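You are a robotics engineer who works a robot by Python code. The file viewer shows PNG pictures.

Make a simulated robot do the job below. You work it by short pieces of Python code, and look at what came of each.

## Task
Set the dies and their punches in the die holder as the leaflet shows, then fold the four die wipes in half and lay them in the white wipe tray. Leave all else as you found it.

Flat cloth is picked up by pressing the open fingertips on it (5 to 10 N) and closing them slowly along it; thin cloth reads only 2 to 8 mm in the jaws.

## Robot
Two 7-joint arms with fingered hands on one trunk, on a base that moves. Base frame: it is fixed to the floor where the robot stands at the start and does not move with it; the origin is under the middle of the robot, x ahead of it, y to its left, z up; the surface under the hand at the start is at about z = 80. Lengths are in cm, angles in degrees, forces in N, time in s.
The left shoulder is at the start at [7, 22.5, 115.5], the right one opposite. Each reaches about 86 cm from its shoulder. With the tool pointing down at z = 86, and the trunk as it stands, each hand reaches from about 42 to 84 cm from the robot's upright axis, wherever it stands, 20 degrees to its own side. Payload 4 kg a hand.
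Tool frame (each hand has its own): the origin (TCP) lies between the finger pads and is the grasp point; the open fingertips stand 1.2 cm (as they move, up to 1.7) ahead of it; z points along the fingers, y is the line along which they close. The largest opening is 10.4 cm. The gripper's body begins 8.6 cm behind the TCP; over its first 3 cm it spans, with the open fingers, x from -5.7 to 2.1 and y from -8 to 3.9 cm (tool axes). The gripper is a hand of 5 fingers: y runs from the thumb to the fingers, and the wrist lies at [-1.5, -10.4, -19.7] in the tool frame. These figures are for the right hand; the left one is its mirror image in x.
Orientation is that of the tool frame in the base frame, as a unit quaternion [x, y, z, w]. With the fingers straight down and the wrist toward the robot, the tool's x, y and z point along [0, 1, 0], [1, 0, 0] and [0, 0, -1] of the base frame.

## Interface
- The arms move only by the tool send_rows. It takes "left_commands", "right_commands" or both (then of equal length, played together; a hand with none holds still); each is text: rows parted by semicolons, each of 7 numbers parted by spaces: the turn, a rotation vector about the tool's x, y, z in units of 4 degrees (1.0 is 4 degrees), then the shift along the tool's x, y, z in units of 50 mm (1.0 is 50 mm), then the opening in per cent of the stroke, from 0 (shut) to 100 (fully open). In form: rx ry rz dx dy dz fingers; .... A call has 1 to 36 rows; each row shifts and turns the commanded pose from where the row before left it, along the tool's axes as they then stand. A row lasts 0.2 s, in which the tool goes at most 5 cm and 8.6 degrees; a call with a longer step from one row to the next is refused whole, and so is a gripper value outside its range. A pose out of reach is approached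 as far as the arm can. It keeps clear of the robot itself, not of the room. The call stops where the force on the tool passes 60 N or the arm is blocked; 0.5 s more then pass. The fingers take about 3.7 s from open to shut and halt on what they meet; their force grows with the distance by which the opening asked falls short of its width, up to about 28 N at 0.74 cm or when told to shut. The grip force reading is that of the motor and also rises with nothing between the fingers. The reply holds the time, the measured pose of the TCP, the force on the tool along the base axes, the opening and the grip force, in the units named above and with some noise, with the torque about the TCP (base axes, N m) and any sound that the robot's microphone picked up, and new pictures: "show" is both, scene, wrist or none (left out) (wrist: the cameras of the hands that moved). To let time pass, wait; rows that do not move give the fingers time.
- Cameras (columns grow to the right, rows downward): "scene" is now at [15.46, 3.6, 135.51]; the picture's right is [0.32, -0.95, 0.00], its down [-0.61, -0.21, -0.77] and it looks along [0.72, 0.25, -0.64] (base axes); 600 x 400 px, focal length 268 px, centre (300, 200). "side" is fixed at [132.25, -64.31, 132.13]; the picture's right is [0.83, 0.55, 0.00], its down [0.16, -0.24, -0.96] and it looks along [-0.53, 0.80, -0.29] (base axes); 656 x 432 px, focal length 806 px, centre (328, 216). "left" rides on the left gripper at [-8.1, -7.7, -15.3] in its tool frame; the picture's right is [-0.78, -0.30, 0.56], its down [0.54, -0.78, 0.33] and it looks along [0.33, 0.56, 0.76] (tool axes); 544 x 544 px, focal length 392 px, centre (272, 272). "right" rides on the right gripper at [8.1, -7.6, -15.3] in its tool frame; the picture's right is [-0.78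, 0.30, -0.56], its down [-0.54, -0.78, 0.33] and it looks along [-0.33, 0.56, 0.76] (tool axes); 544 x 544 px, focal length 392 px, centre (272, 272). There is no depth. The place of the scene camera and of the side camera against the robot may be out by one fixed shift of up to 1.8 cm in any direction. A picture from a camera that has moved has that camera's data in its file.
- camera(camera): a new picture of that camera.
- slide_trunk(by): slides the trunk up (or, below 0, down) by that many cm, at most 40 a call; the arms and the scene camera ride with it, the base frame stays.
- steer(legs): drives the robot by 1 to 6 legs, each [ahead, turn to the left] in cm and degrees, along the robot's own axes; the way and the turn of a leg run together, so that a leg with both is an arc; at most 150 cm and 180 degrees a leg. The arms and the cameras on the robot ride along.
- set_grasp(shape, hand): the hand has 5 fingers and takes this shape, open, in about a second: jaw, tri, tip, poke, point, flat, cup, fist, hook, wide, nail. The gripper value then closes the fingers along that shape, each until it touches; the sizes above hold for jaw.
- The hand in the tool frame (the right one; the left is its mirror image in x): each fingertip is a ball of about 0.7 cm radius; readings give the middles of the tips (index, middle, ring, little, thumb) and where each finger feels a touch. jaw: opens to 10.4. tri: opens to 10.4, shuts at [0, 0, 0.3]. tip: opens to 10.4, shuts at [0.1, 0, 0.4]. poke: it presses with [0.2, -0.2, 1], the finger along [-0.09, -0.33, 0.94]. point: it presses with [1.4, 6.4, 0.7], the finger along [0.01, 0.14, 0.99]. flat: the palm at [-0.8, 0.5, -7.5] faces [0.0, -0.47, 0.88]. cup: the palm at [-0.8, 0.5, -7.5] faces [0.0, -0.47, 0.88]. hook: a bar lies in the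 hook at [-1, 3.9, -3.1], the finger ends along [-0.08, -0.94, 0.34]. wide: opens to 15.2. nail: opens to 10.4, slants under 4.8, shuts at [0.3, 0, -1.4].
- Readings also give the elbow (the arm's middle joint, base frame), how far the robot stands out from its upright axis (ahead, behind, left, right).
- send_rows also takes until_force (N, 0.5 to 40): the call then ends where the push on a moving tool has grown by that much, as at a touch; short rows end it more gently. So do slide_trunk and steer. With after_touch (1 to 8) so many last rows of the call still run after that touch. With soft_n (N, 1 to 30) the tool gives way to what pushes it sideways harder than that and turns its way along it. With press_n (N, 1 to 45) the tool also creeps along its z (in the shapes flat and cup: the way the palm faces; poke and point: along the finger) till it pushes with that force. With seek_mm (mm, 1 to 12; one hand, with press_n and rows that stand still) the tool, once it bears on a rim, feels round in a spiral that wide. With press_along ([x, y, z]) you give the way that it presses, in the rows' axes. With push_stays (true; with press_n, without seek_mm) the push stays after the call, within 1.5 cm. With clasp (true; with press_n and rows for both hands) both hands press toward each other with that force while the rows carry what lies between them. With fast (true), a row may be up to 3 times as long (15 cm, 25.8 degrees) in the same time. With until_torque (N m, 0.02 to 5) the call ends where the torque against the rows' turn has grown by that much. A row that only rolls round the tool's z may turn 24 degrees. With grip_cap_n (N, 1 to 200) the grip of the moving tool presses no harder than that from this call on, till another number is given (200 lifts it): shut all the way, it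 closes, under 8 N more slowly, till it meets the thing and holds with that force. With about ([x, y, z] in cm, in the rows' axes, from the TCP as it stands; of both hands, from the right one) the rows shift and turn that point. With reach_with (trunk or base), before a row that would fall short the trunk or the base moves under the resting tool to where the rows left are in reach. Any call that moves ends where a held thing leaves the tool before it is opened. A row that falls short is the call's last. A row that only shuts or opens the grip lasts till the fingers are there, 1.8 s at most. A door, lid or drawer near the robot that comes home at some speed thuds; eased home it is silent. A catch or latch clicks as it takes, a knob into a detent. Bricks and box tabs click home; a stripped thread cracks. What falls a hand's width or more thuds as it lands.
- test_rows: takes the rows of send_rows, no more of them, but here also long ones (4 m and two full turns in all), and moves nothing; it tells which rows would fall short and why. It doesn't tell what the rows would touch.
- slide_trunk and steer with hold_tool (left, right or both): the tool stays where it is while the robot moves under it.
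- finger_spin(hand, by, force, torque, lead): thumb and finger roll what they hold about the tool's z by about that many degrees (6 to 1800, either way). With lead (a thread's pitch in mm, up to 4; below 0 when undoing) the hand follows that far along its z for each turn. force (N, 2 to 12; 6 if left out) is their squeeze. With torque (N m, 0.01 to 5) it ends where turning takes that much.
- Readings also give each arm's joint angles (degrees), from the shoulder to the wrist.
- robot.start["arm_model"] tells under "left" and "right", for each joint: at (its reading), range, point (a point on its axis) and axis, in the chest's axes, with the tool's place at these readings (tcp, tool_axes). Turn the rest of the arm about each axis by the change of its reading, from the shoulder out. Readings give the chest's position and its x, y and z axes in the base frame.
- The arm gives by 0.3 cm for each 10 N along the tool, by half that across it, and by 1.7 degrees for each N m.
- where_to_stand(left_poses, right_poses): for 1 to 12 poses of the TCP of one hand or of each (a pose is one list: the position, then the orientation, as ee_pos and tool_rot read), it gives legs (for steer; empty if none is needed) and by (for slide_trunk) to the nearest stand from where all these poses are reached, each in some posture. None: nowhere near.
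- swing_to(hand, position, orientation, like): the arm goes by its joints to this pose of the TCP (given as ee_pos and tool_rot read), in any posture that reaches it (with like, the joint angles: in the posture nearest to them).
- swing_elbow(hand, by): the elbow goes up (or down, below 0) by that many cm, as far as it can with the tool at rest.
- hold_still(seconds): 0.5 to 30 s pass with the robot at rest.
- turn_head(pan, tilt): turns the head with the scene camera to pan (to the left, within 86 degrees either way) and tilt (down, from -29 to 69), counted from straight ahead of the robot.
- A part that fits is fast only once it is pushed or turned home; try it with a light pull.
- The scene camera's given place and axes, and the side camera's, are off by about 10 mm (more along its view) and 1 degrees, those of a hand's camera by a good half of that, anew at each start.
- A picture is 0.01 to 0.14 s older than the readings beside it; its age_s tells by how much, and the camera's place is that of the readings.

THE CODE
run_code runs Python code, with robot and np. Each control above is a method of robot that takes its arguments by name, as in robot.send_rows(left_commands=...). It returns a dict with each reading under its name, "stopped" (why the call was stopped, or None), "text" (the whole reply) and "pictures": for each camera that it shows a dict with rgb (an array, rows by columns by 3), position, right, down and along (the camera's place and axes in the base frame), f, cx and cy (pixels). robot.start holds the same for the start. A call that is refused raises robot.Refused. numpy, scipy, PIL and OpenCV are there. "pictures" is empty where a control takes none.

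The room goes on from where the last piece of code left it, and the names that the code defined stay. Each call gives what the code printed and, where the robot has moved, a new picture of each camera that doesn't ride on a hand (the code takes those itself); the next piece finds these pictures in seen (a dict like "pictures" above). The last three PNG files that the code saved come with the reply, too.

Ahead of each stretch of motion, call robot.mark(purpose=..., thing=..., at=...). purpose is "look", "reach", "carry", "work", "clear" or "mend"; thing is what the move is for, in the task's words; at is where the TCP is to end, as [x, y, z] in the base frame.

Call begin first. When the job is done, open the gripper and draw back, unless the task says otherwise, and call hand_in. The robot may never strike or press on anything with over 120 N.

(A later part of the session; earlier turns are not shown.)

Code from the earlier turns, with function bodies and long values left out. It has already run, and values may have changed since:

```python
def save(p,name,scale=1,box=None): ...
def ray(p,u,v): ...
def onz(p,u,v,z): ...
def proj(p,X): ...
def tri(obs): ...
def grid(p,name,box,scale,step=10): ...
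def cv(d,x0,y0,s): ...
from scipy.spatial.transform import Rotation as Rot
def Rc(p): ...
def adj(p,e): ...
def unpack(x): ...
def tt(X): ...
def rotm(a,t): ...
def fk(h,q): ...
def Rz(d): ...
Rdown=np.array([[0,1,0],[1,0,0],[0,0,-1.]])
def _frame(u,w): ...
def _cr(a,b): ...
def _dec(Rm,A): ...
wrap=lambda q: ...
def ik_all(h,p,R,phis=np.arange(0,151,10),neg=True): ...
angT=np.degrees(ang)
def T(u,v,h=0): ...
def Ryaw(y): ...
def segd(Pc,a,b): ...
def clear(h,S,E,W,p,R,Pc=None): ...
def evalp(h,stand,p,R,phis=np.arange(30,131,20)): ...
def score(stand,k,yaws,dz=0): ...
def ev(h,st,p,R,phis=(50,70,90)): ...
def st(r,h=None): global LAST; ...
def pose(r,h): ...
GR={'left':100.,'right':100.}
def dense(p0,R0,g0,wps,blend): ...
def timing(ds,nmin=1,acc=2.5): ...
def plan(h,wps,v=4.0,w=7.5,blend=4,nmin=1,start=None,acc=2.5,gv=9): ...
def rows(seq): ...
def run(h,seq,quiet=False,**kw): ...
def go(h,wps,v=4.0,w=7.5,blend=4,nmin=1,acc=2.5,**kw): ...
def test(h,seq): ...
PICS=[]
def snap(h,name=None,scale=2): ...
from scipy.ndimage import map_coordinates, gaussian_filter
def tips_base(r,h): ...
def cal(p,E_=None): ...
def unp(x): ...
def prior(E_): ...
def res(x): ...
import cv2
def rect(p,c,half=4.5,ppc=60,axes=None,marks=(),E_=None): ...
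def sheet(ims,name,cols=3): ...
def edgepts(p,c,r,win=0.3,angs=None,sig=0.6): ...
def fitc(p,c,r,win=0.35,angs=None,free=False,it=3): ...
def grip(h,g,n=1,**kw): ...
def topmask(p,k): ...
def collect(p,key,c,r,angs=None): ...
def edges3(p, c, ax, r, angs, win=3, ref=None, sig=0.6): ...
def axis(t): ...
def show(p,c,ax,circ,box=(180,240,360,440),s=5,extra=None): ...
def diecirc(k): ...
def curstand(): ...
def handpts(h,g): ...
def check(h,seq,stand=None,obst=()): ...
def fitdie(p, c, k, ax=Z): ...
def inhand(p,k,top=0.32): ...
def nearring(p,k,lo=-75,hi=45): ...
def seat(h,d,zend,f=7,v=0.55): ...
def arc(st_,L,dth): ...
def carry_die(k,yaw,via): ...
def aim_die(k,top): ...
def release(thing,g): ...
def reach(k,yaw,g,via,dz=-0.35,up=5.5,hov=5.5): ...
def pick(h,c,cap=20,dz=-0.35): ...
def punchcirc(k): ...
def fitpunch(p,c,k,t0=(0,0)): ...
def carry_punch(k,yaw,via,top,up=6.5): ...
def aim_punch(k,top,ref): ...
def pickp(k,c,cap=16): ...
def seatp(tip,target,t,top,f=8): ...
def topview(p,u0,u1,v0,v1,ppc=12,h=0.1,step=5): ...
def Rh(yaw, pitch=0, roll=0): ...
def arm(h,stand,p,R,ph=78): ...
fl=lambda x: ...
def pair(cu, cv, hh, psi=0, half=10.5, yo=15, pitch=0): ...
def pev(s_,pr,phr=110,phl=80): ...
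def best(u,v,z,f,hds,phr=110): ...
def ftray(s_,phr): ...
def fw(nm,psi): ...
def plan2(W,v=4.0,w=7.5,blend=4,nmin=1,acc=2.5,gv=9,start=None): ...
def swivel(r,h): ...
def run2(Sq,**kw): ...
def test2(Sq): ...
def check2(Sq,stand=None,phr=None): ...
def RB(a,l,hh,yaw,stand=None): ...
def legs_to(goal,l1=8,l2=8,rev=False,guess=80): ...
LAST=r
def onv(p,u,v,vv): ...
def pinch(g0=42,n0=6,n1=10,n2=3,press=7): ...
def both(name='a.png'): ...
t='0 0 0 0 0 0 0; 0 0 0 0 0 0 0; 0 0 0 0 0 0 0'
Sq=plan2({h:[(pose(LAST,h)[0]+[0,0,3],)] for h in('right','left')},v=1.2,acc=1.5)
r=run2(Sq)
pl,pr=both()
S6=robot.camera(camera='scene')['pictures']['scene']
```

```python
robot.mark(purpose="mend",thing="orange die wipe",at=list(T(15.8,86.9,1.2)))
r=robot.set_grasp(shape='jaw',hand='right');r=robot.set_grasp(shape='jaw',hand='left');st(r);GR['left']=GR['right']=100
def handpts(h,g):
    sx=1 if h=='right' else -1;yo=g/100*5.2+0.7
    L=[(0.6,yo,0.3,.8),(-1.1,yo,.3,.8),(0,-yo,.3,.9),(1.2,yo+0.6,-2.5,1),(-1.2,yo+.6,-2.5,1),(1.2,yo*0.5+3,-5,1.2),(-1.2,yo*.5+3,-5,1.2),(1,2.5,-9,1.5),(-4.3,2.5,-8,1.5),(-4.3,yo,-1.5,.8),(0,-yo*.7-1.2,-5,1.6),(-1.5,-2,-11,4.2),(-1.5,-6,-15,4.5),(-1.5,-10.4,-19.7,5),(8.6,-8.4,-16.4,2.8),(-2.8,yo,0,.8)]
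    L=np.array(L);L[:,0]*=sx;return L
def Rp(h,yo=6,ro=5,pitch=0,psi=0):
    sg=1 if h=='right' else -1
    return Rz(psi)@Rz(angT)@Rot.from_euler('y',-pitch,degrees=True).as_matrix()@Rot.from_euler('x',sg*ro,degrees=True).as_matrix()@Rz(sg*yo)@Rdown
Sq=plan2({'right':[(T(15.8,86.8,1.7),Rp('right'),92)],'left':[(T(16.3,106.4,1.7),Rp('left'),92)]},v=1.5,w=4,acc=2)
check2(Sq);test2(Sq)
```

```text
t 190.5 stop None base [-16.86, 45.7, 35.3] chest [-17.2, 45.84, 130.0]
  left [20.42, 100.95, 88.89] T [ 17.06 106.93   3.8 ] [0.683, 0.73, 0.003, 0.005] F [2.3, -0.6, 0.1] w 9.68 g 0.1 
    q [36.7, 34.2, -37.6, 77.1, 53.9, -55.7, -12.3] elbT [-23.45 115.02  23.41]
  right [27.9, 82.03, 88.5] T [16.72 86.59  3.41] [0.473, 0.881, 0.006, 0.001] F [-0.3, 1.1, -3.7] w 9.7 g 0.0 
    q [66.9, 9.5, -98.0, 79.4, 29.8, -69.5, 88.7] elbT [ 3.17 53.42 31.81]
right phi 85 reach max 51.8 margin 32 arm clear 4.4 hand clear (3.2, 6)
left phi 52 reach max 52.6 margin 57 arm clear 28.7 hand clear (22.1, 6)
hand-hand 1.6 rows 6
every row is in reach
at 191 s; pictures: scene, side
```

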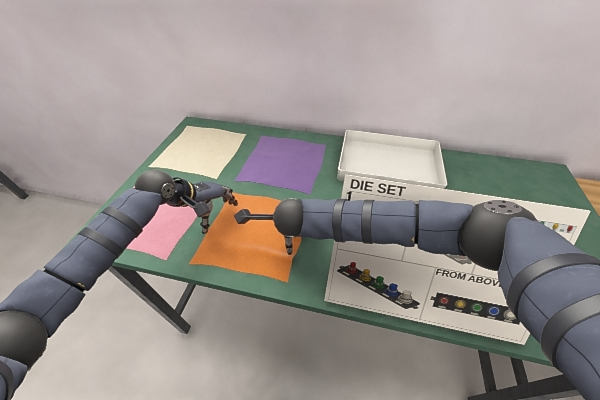

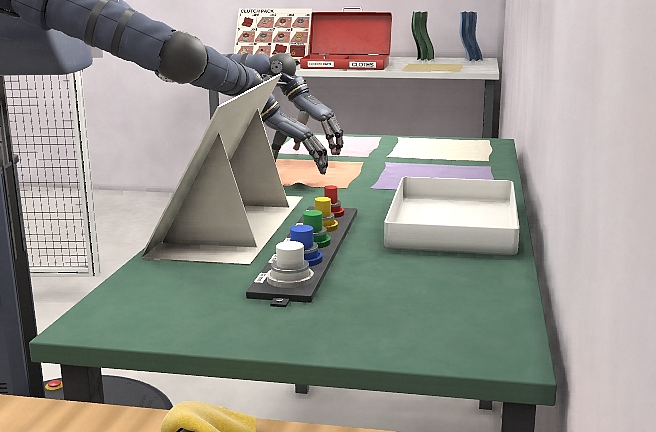

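```python
Sq=plan2({'right':[(T(15.8,86.8,1.6),Rp('right',pitch=0.5),92)],'left':[(T(16.3,106.4,1.6),Rp('left',pitch=0.5),92)]},v=1.5,w=4,acc=2)
r=run2(Sq)
t='; '.join(['0 0 0 0 0 0 92']*5)
r=robot.send_rows(left_commands=t,right_commands=t,press_n=8);st(r);print(r['text'])
pl,pr=both()
```

```text
t 194.1 stop None base [-16.86, 45.7, 35.3] chest [-17.19, 45.84, 130.0]
  left [19.89, 100.18, 86.63] T [ 16.28 106.42   1.54] [0.597, 0.801, -0.02, 0.042] F [0.7, -0.8, 1.4] w 9.51 g 0.0 
    q [31.6, 32.9, -35.0, 78.9, 45.8, -53.2, 3.5] elbT [-25.04 114.06  21.61]
  right [26.98, 81.83, 86.67] T [15.79 86.76  1.58] [0.51, 0.859, 0.029, -0.032] F [1.2, -0.2, -1.4] w 9.7 g 0.1 
    q [63.2, 10.1, -97.0, 79.8, 25.3, -69.0, 96.2] elbT [ 2.31 52.91 29.91]
    right rows 6 err [ 0.01 -0.04 -0.02] [-0.08 -0.    0.05] swivel,clear (82, 4.5)
    left rows 6 err [-0.03  0.01 -0.06] [-0.29 -0.11  0.09] swivel,clear (50, 32.5)
t 195.5 stop None base [-16.86, 45.7, 35.2] chest [-17.33, 45.66, 130.0]
  left [19.96, 100.07, 86.24] T [ 16.3  106.29   1.15] [0.597, 0.801, -0.018, 0.041] F [0.9, -0.7, 6.7] w 9.43 g 0.0 
    q [31.5, 32.4, -35.1, 78.0, 45.6, -52.3, 3.1] elbT [-24.9  113.89  21.51]
  right [26.95, 81.87, 86.22] T [15.78 86.81  1.13] [0.51, 0.859, 0.03, -0.032] F [1.4, -2.1, 7.2] w 9.47 g 0.1 
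    q [62.6, 9.6, -96.9, 78.5, 24.9, -68.4, 96.0] elbT [ 2.16 53.08 29.61]
time_s: 195.5
left_ee_pos: [19.96, 100.07, 86.24]
left_tool_rot: [0.597, 0.801, -0.018, 0.041]
left_wrist_force: [0.9, -0.7, 6.7]
left_mean force: [0.58, -0.61, 3.59]
left_torque: [0.32, 0.2, 0.18]
left_gripper_width: 9.43
left_grip_force: 0.0
left_shape: jaw
left_fingertips: [[-0.56, 5.41, 0.38], [1.12, 5.51, 0.45], [2.75, 5.58, -0.09], [4.2, 5.37, -1.68], [0.02, -5.61, 0.27]]
left_joint angles: [31.5, 32.4, -35.1, 78.0, 45.6, -52.3, 3.1]
left_elbow: [-21.0, 91.3, 106.6]
right_ee_pos: [26.95, 81.87, 86.22]
right_tool_rot: [0.51, 0.859, 0.03, -0.032]
right_wrist_force: [1.4, -2.1, 7.2]
right_mean force: [1.25, -0.98, 4.99]
right_torque: [0.02, 0.25, 0.16]
right_gripper_width: 9.47
right_grip_force: 0.1
right_shape: jaw
right_fingertips: [[0.54, 5.4, 0.35], [-1.03, 5.59, 0.44], [-2.79, 5.56, 0.07], [-4.26, 5.3, -1.7], [-0.03, -5.55, 0.22]]
right_joint angles: [62.6, 9.6, -96.9, 78.5, 24.9, -68.4, 96.0]
right_elbow: [27.3, 45.5, 114.7]
left joints allow a turn about the tool's z of: [70.0, -140.0]
right joints allow a turn about the tool's z of: [70.0, -70.0]
trunk travel left (down, up): [-79.5, 14.5]
robot x, y, heading: [-16.86, 45.7, 35.2]
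stands out: [70.0, 27.0, 47.0, 33.0]
chest position: [-17.33, 45.66, 130.0]
chest axes: [[0.8146, 0.58, 0.0015], [-0.58, 0.8146, 0.0005], [-0.001, -0.0013, 1.0]]
head pan, tilt: [0.0, 48.1]
pic 65
pic 66
at 195 s; pictures: scene, side, a.png
```

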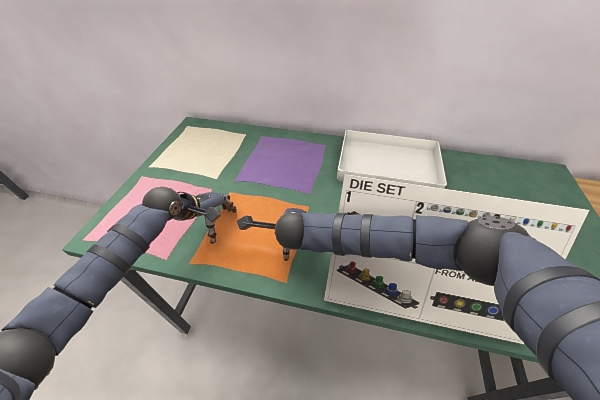

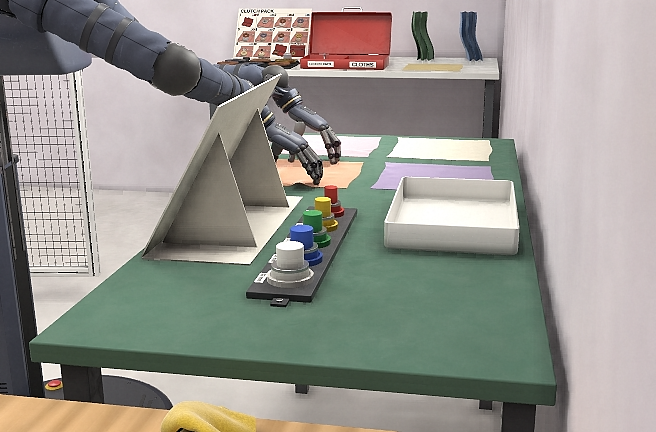

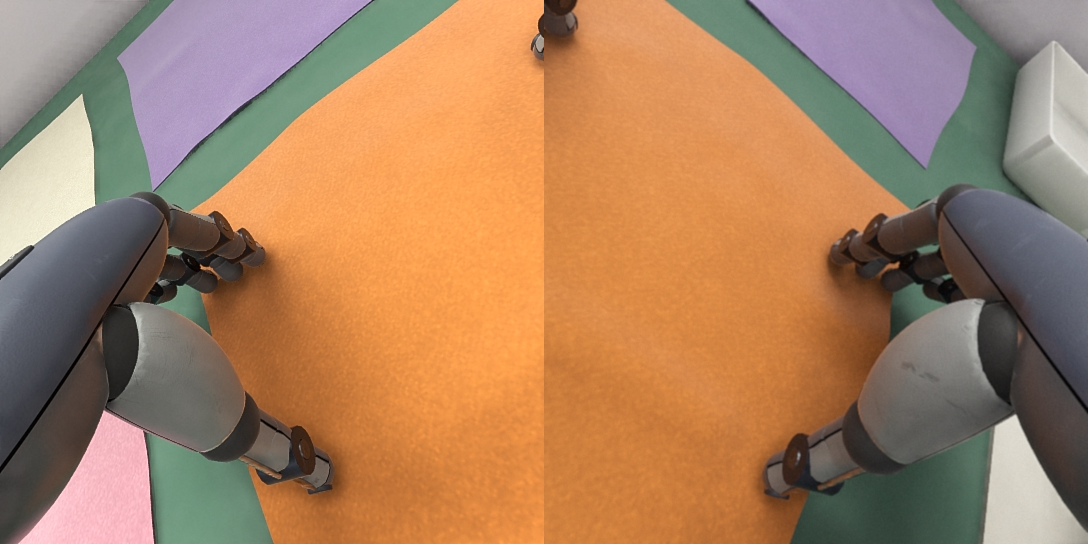

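```python
t='0 0 0 0 0 0 45'
r=robot.send_rows(left_commands=t,right_commands=t,press_n=8);st(r);print(r['text'].split('time_s')[0],r['left_fingertips'],r['right_fingertips'])
pl,pr=both()
```

```text
t 197.1 stop stopped in row 1 (left hand): the held thing left the tool; the commanded pose is now the measured one base [-16.85, 45.71, 35.2] chest [-17.11, 45.81, 129.98]
  left [20.3, 100.07, 86.33] T [ 16.61 106.16   1.24] [0.598, 0.8, -0.015, 0.042] F [1.8, -1.0, 5.1] w 4.37 g 0.1 
    q [31.5, 32.4, -35.1, 78.4, 45.3, -52.3, 3.3] elbT [-24.9  113.89  21.51]
  right [26.83, 82.08, 86.2] T [15.75 87.04  1.11] [0.509, 0.86, 0.028, -0.035] F [0.5, 1.4, -1.3] w 2.77 g 27.8 
    q [62.6, 9.5, -96.7, 78.8, 25.2, -68.4, 95.7] elbT [ 2.2  53.17 29.51]
 [[-0.55, 3.07, 0.39], [1.09, 2.86, 0.43], [2.7, 3.06, -0.03], [4.32, 3.31, -1.29], [0.0, -2.91, 0.32]] [[0.64, 1.31, 0.17], [-1.09, 2.07, 0.08], [-2.81, 2.34, -0.02], [-4.28, 2.41, -1.2], [0.31, -0.13, -0.37]]
pic 67
pic 68
at 197 s; pictures: scene, side, a.png
```

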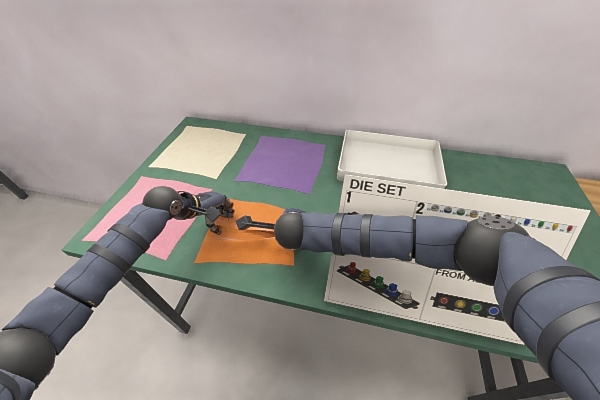

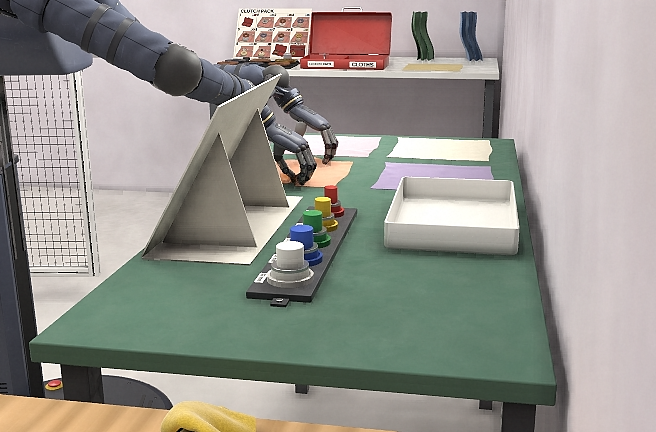

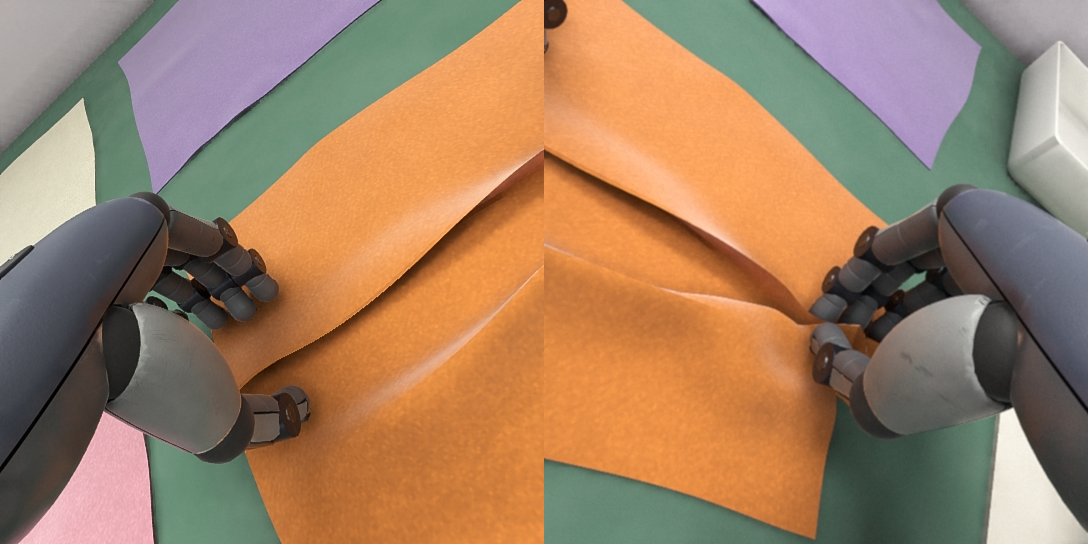

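```python
t='0 0 0 0 0 0 0'
r=robot.send_rows(left_commands=t,right_commands=t,press_n=6);st(r);print(r['text']);GR['left']=GR['right']=0
pl,pr=both()
sheet([cv2.resize(p_['rgb'][220:460,150:390],None,fx=3,fy=3,interpolation=cv2.INTER_CUBIC) for p_ in(pl,pr)],'b.png',2)
```

```text
t 201.1 stop stopped in row 1 (left hand): the held thing left the tool; the commanded pose is now the measured one base [-16.87, 45.7, 35.3] chest [-17.27, 45.78, 129.99]
  left [20.22, 100.09, 86.32] T [ 16.55 106.21   1.23] [0.599, 0.8, -0.012, 0.043] F [1.8, 0.7, 2.9] w 0.0 g 0.0 
    q [31.4, 32.4, -35.1, 78.3, 45.2, -51.9, 3.1] elbT [-24.93 113.8   21.41]
  right [26.83, 82.36, 86.52] T [15.86 87.3   1.43] [0.508, 0.86, 0.033, -0.037] F [0.5, -0.5, 0.1] w 0.0 g 28.3 
    q [62.5, 9.5, -96.3, 78.6, 24.7, -68.1, 95.7] elbT [ 2.11 53.21 29.51]
time_s: 201.1
left_ee_pos: [20.22, 100.09, 86.32]
left_tool_rot: [0.599, 0.8, -0.012, 0.043]
left_wrist_force: [1.8, 0.7, 2.9]
left_torque: [0.14, -0.18, -0.06]
left_gripper_width: 0.0
left_grip_force: 0.0
left_shape: jaw
left_fingertips: [[-0.63, -0.1, 0.33], [1.09, 1.1, 0.47], [2.63, 0.65, 0.09], [4.28, 0.18, -1.1], [0.42, -0.31, 0.07]]
left_joint angles: [31.4, 32.4, -35.1, 78.3, 45.2, -51.9, 3.1]
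left_elbow: [-21.0, 91.2, 106.5]
right_ee_pos: [26.83, 82.36, 86.52]
right_tool_rot: [0.508, 0.86, 0.033, -0.037]
right_wrist_force: [0.5, -0.5, 0.1]
right_torque: [0.31, 0.21, 0.12]
right_gripper_width: 0.0
right_grip_force: 28.3
right_shape: jaw
right_fingertips: [[0.57, 0.51, 0.46], [-1.06, 0.72, 0.23], [-2.81, 0.07, 0.03], [-4.16, 0.23, -1.3], [-0.01, -0.9, 0.23]]
right_joint angles: [62.5, 9.5, -96.3, 78.6, 24.7, -68.1, 95.7]
right_elbow: [27.2, 45.6, 114.6]
left joints allow a turn about the tool's z of: [70.0, -140.0]
right joints allow a turn about the tool's z of: [70.0, -60.0]
trunk travel left (down, up): [-79.5, 14.5]
robot x, y, heading: [-16.87, 45.7, 35.3]
stands out: [67.0, 27.0, 47.0, 33.0]
chest position: [-17.27, 45.78, 129.99]
chest axes: [[0.8146, 0.58, 0.0005], [-0.58, 0.8146, 0.0], [-0.0004, -0.0003, 1.0]]
head pan, tilt: [0.0, 48.1]
stopped in row 1 (left hand): the held thing left the tool; the commanded pose is now the measured one
pic 69
pic 70
at 201 s; pictures: scene, side, a.png, b.png
```

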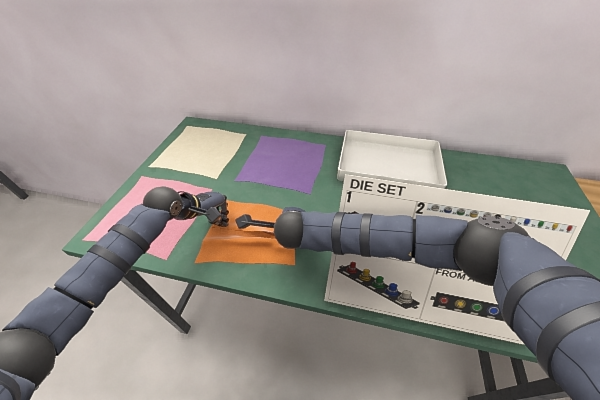

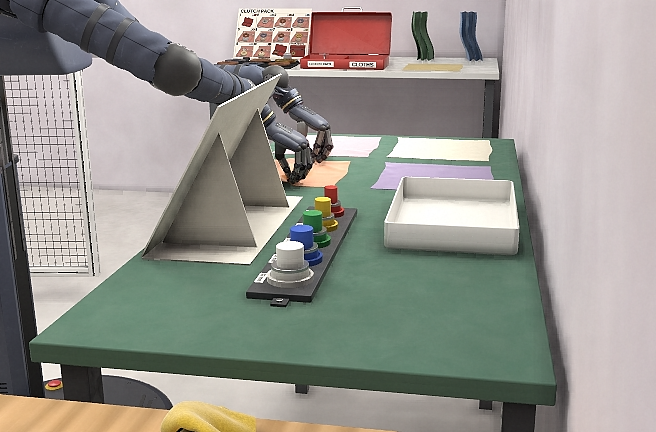

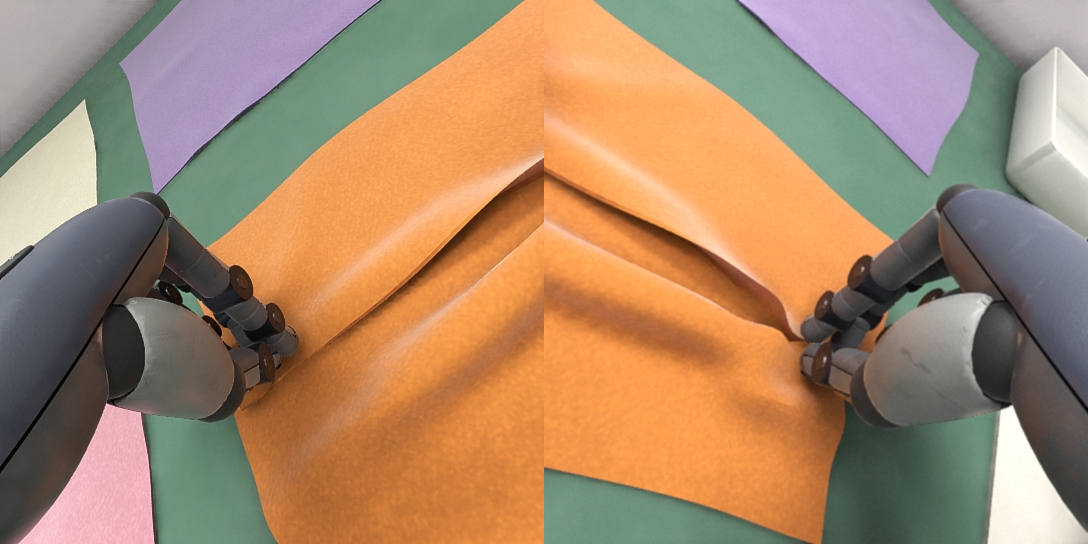

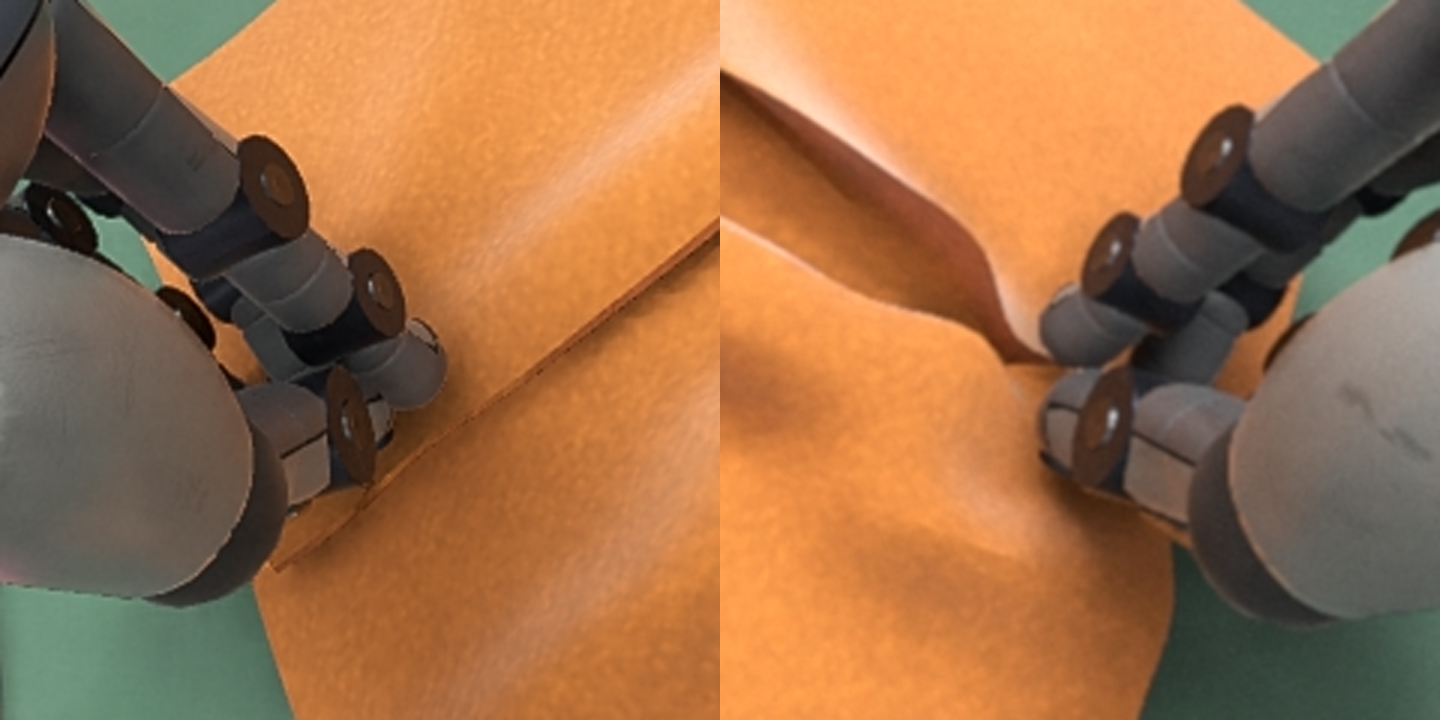

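```python
pl_,Rl_=pose(LAST,'left');pr_,Rr_=pose(LAST,'right')
Sq=plan2({'right':[(pr_+[0,0,1.5],Rr_,0),(pr_+[0,0,4.5],Rr_,0)],'left':[(pl_+[0,0,1.8],Rl_,0),(pl_+[0,0,3.0],Rl_,70)]},v=1.0,acc=1.5,blend=0.5,gv=10)
r=run2(Sq);pl,pr=both();print(r['right_fingertips'])
S6=robot.camera(camera='scene')['pictures']['scene'];S6['cam']='scene';save(S6,'b.png',6,(170,170,330,290))
D6=robot.camera(camera='side')['pictures']['side'];save(D6,'c.png',8,(260,110,380,200))
```

```text
t 203.8 stop None base [-16.86, 45.7, 35.3] chest [-17.2, 45.84, 130.0]
  left [20.22, 100.21, 89.15] T [ 16.59 106.32   4.06] [0.598, 0.8, -0.014, 0.043] F [0.3, -1.4, -0.7] w 7.25 g 0.1 
    q [32.7, 33.7, -34.3, 81.9, 45.7, -55.9, 4.9] elbT [-24.81 114.61  22.22]
  right [26.83, 82.32, 90.83] T [15.84 87.27  5.74] [0.508, 0.86, 0.033, -0.036] F [0.8, 0.4, -3.6] w 0.0 g 28.2 
    q [65.5, 11.2, -93.4, 84.4, 27.6, -73.2, 93.8] elbT [ 3.07 52.38 31.21]
    right rows 11 err [ 0.   -0.04 -0.19] [-0.06 -0.1  -0.  ] swivel,clear (80, 6.0)
    left rows 11 err [ 0.    0.12 -0.17] [-0.19  0.14  0.08] swivel,clear (50, 32.5)
pic 71
pic 72
[[0.55, 0.58, 0.53], [-0.96, 0.69, 0.28], [-2.81, 0.07, 0.03], [-4.16, 0.23, -1.3], [0.09, -0.79, 0.2]]
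at 204 s; pictures: scene, side, a.png, b.png, c.png
```

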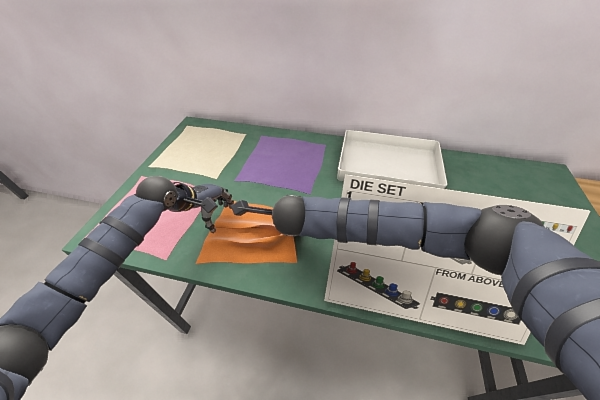

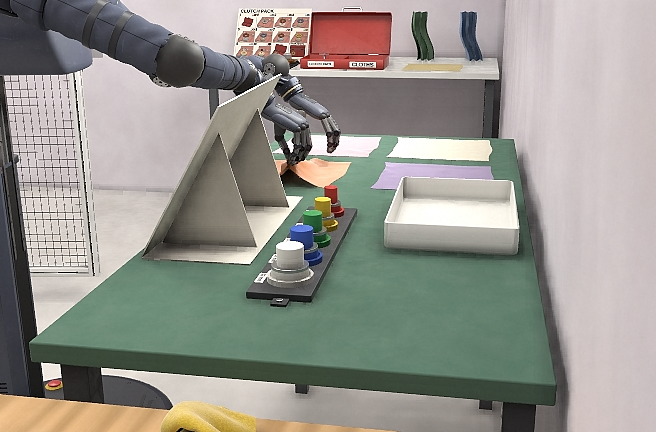

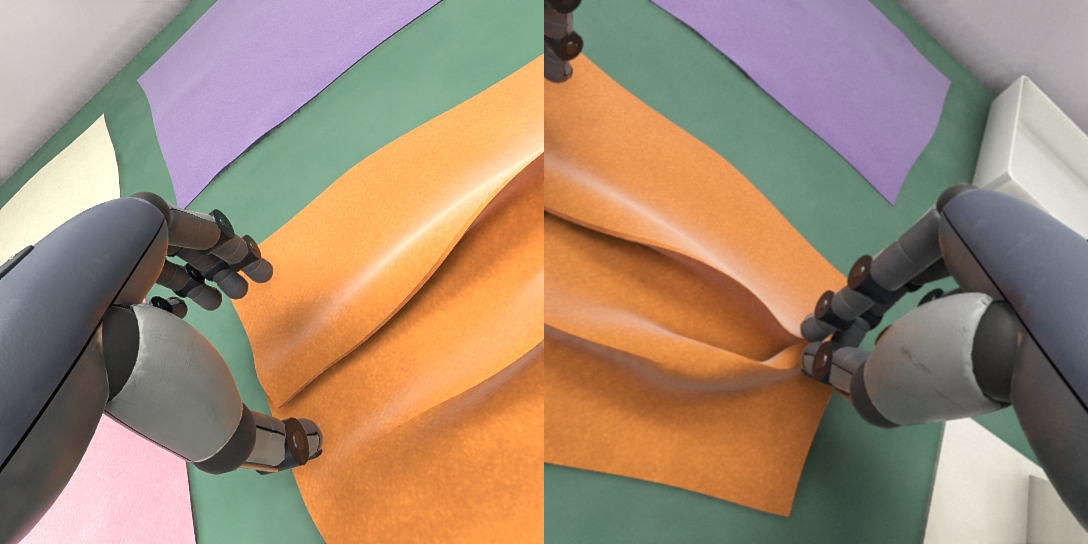

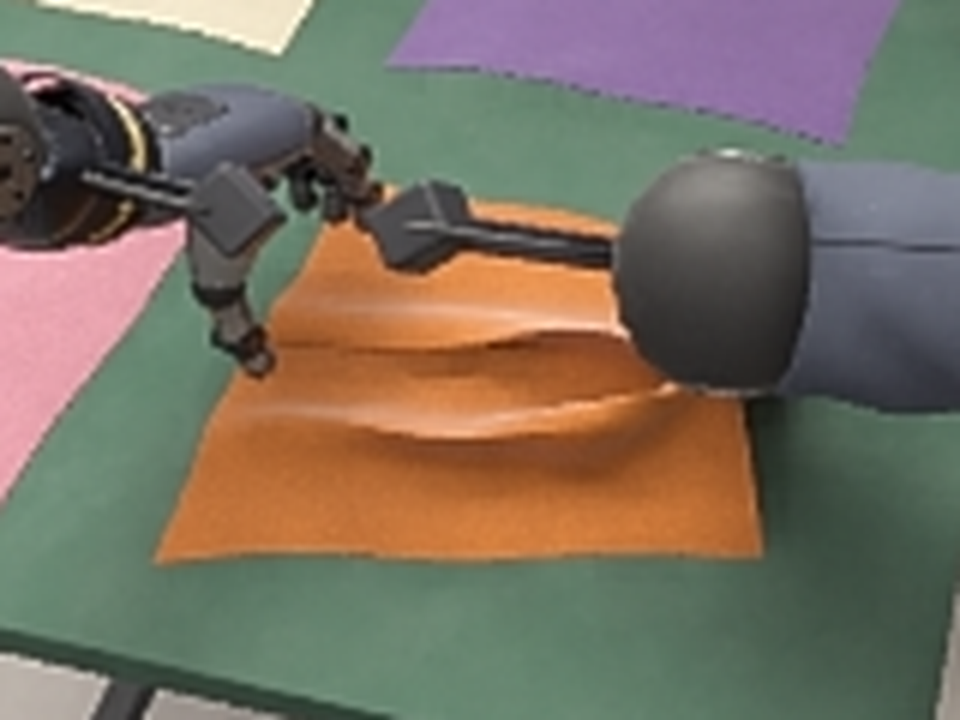

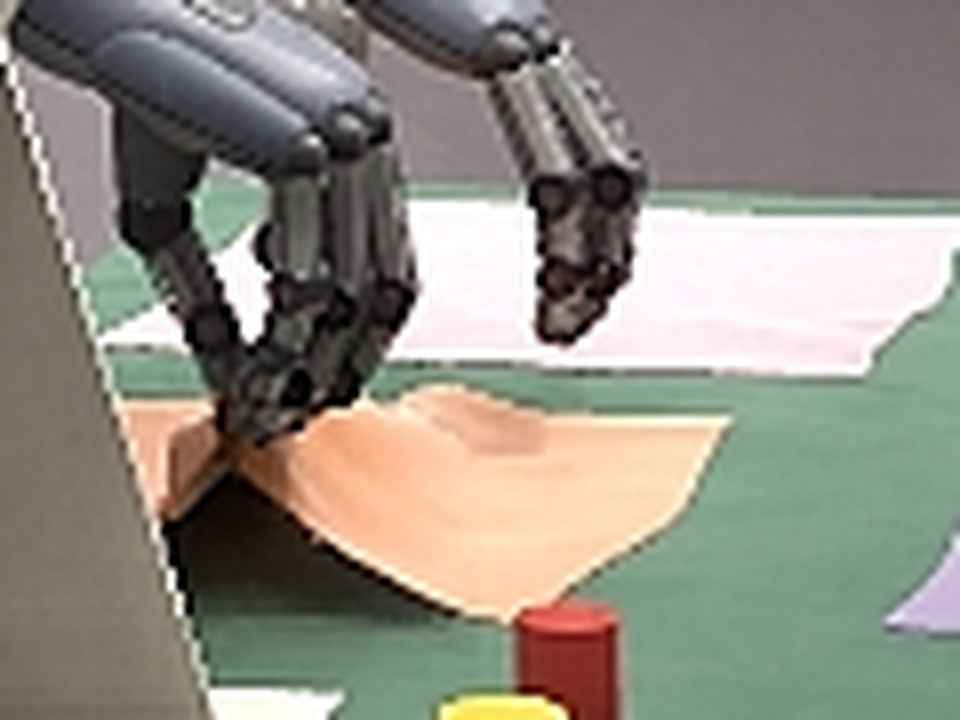

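```python
sheet([topview(p_,-3,35,78,116,ppc=14) for p_ in (S6,pl,pr)],'b.png',3)
save(pl,'a.png',4,(150,170,544,544))
```

```text
at 204 s; pictures: b.png, a.png
```

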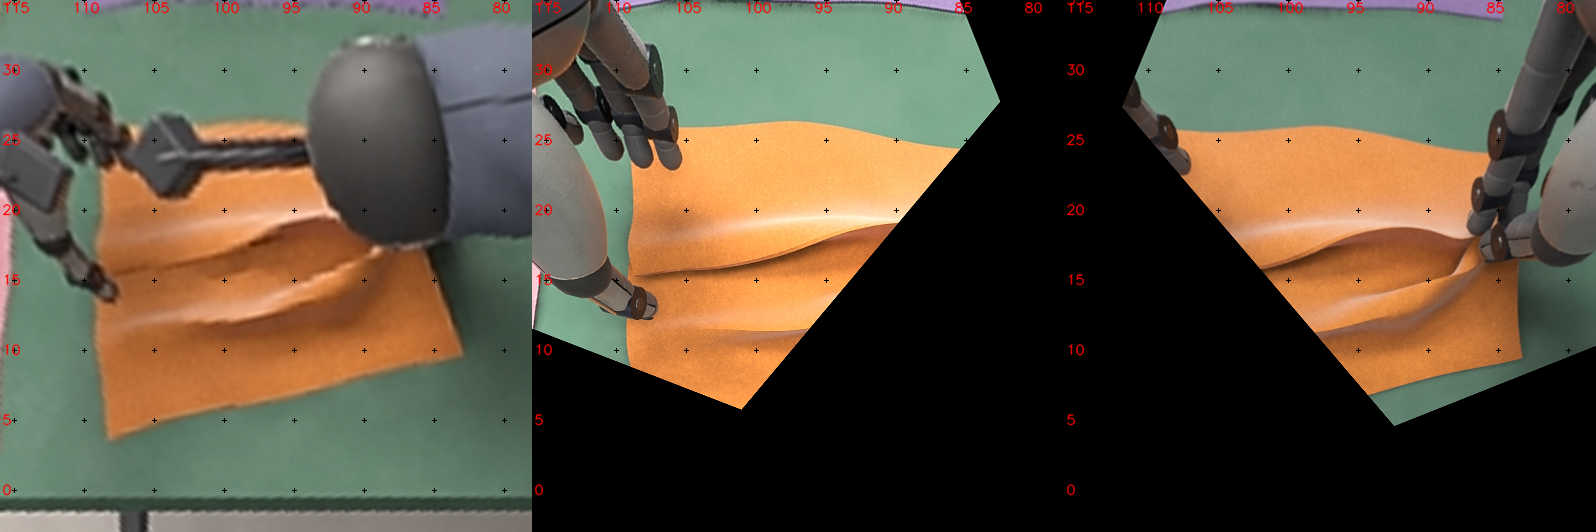

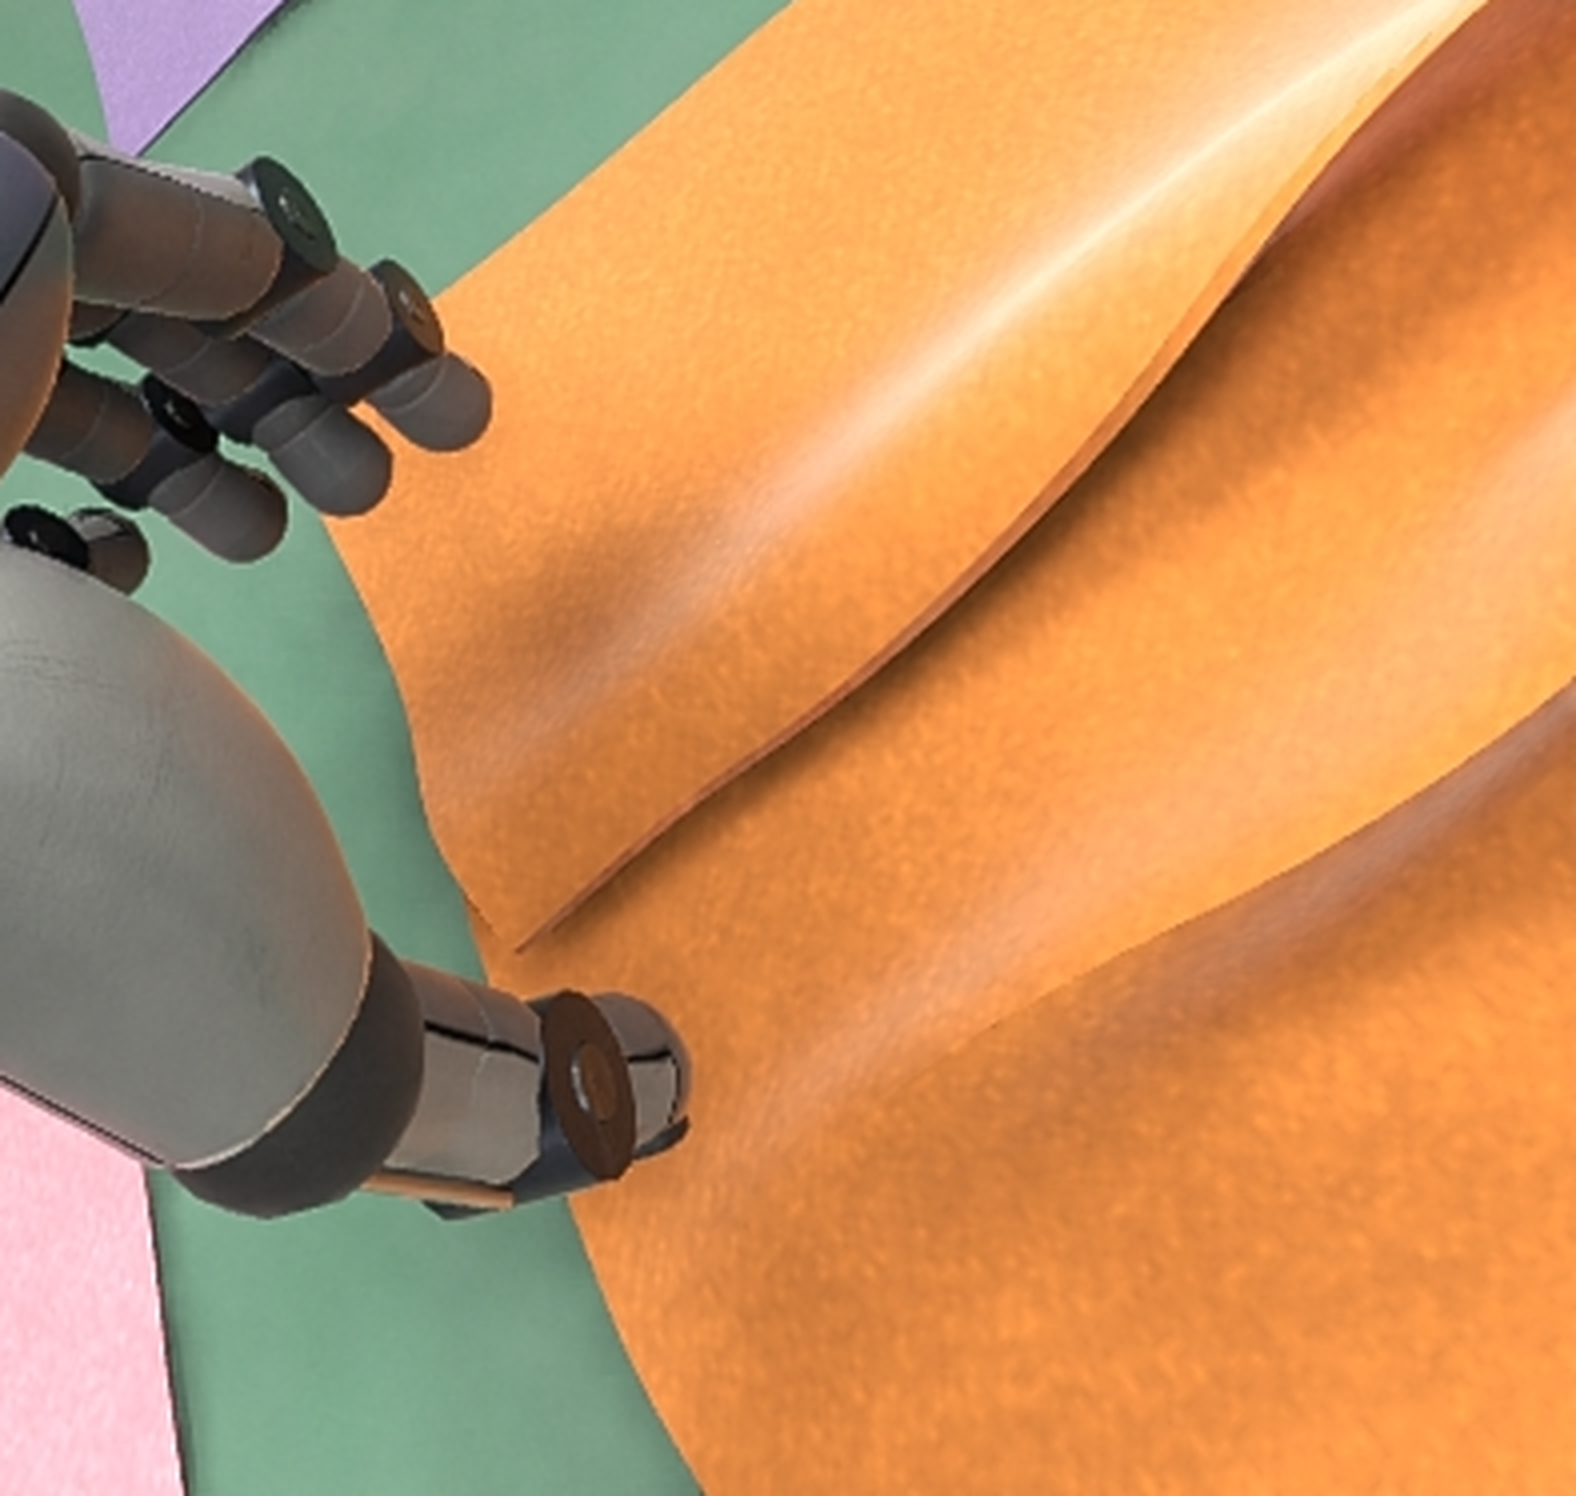

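```python
def enh(p,box,s=3):
    a=p['rgb'][box[1]:box[3],box[0]:box[2]].astype(float);g=gaussian_filter(a[...,1],1.5)
    L_=g-gaussian_filter(g,6);return cv2.resize(np.repeat(np.clip(128+L_*22,0,255).astype(np.uint8)[...,None],3,2),None,fx=s,fy=s,interpolation=cv2.INTER_CUBIC)
sheet([enh(PICS[71],(200,100,544,544),2),enh(PICS[72],(0,100,344,544),2)],'a.png',2)
sheet([topview(PICS[i],0,32,80,113,ppc=16) for i in (67,68,69,70)],'b.png',2)
save(PICS[68],'c.png',4,(0,130,360,544))
```

```text
at 204 s; pictures: a.png, b.png, c.png
```

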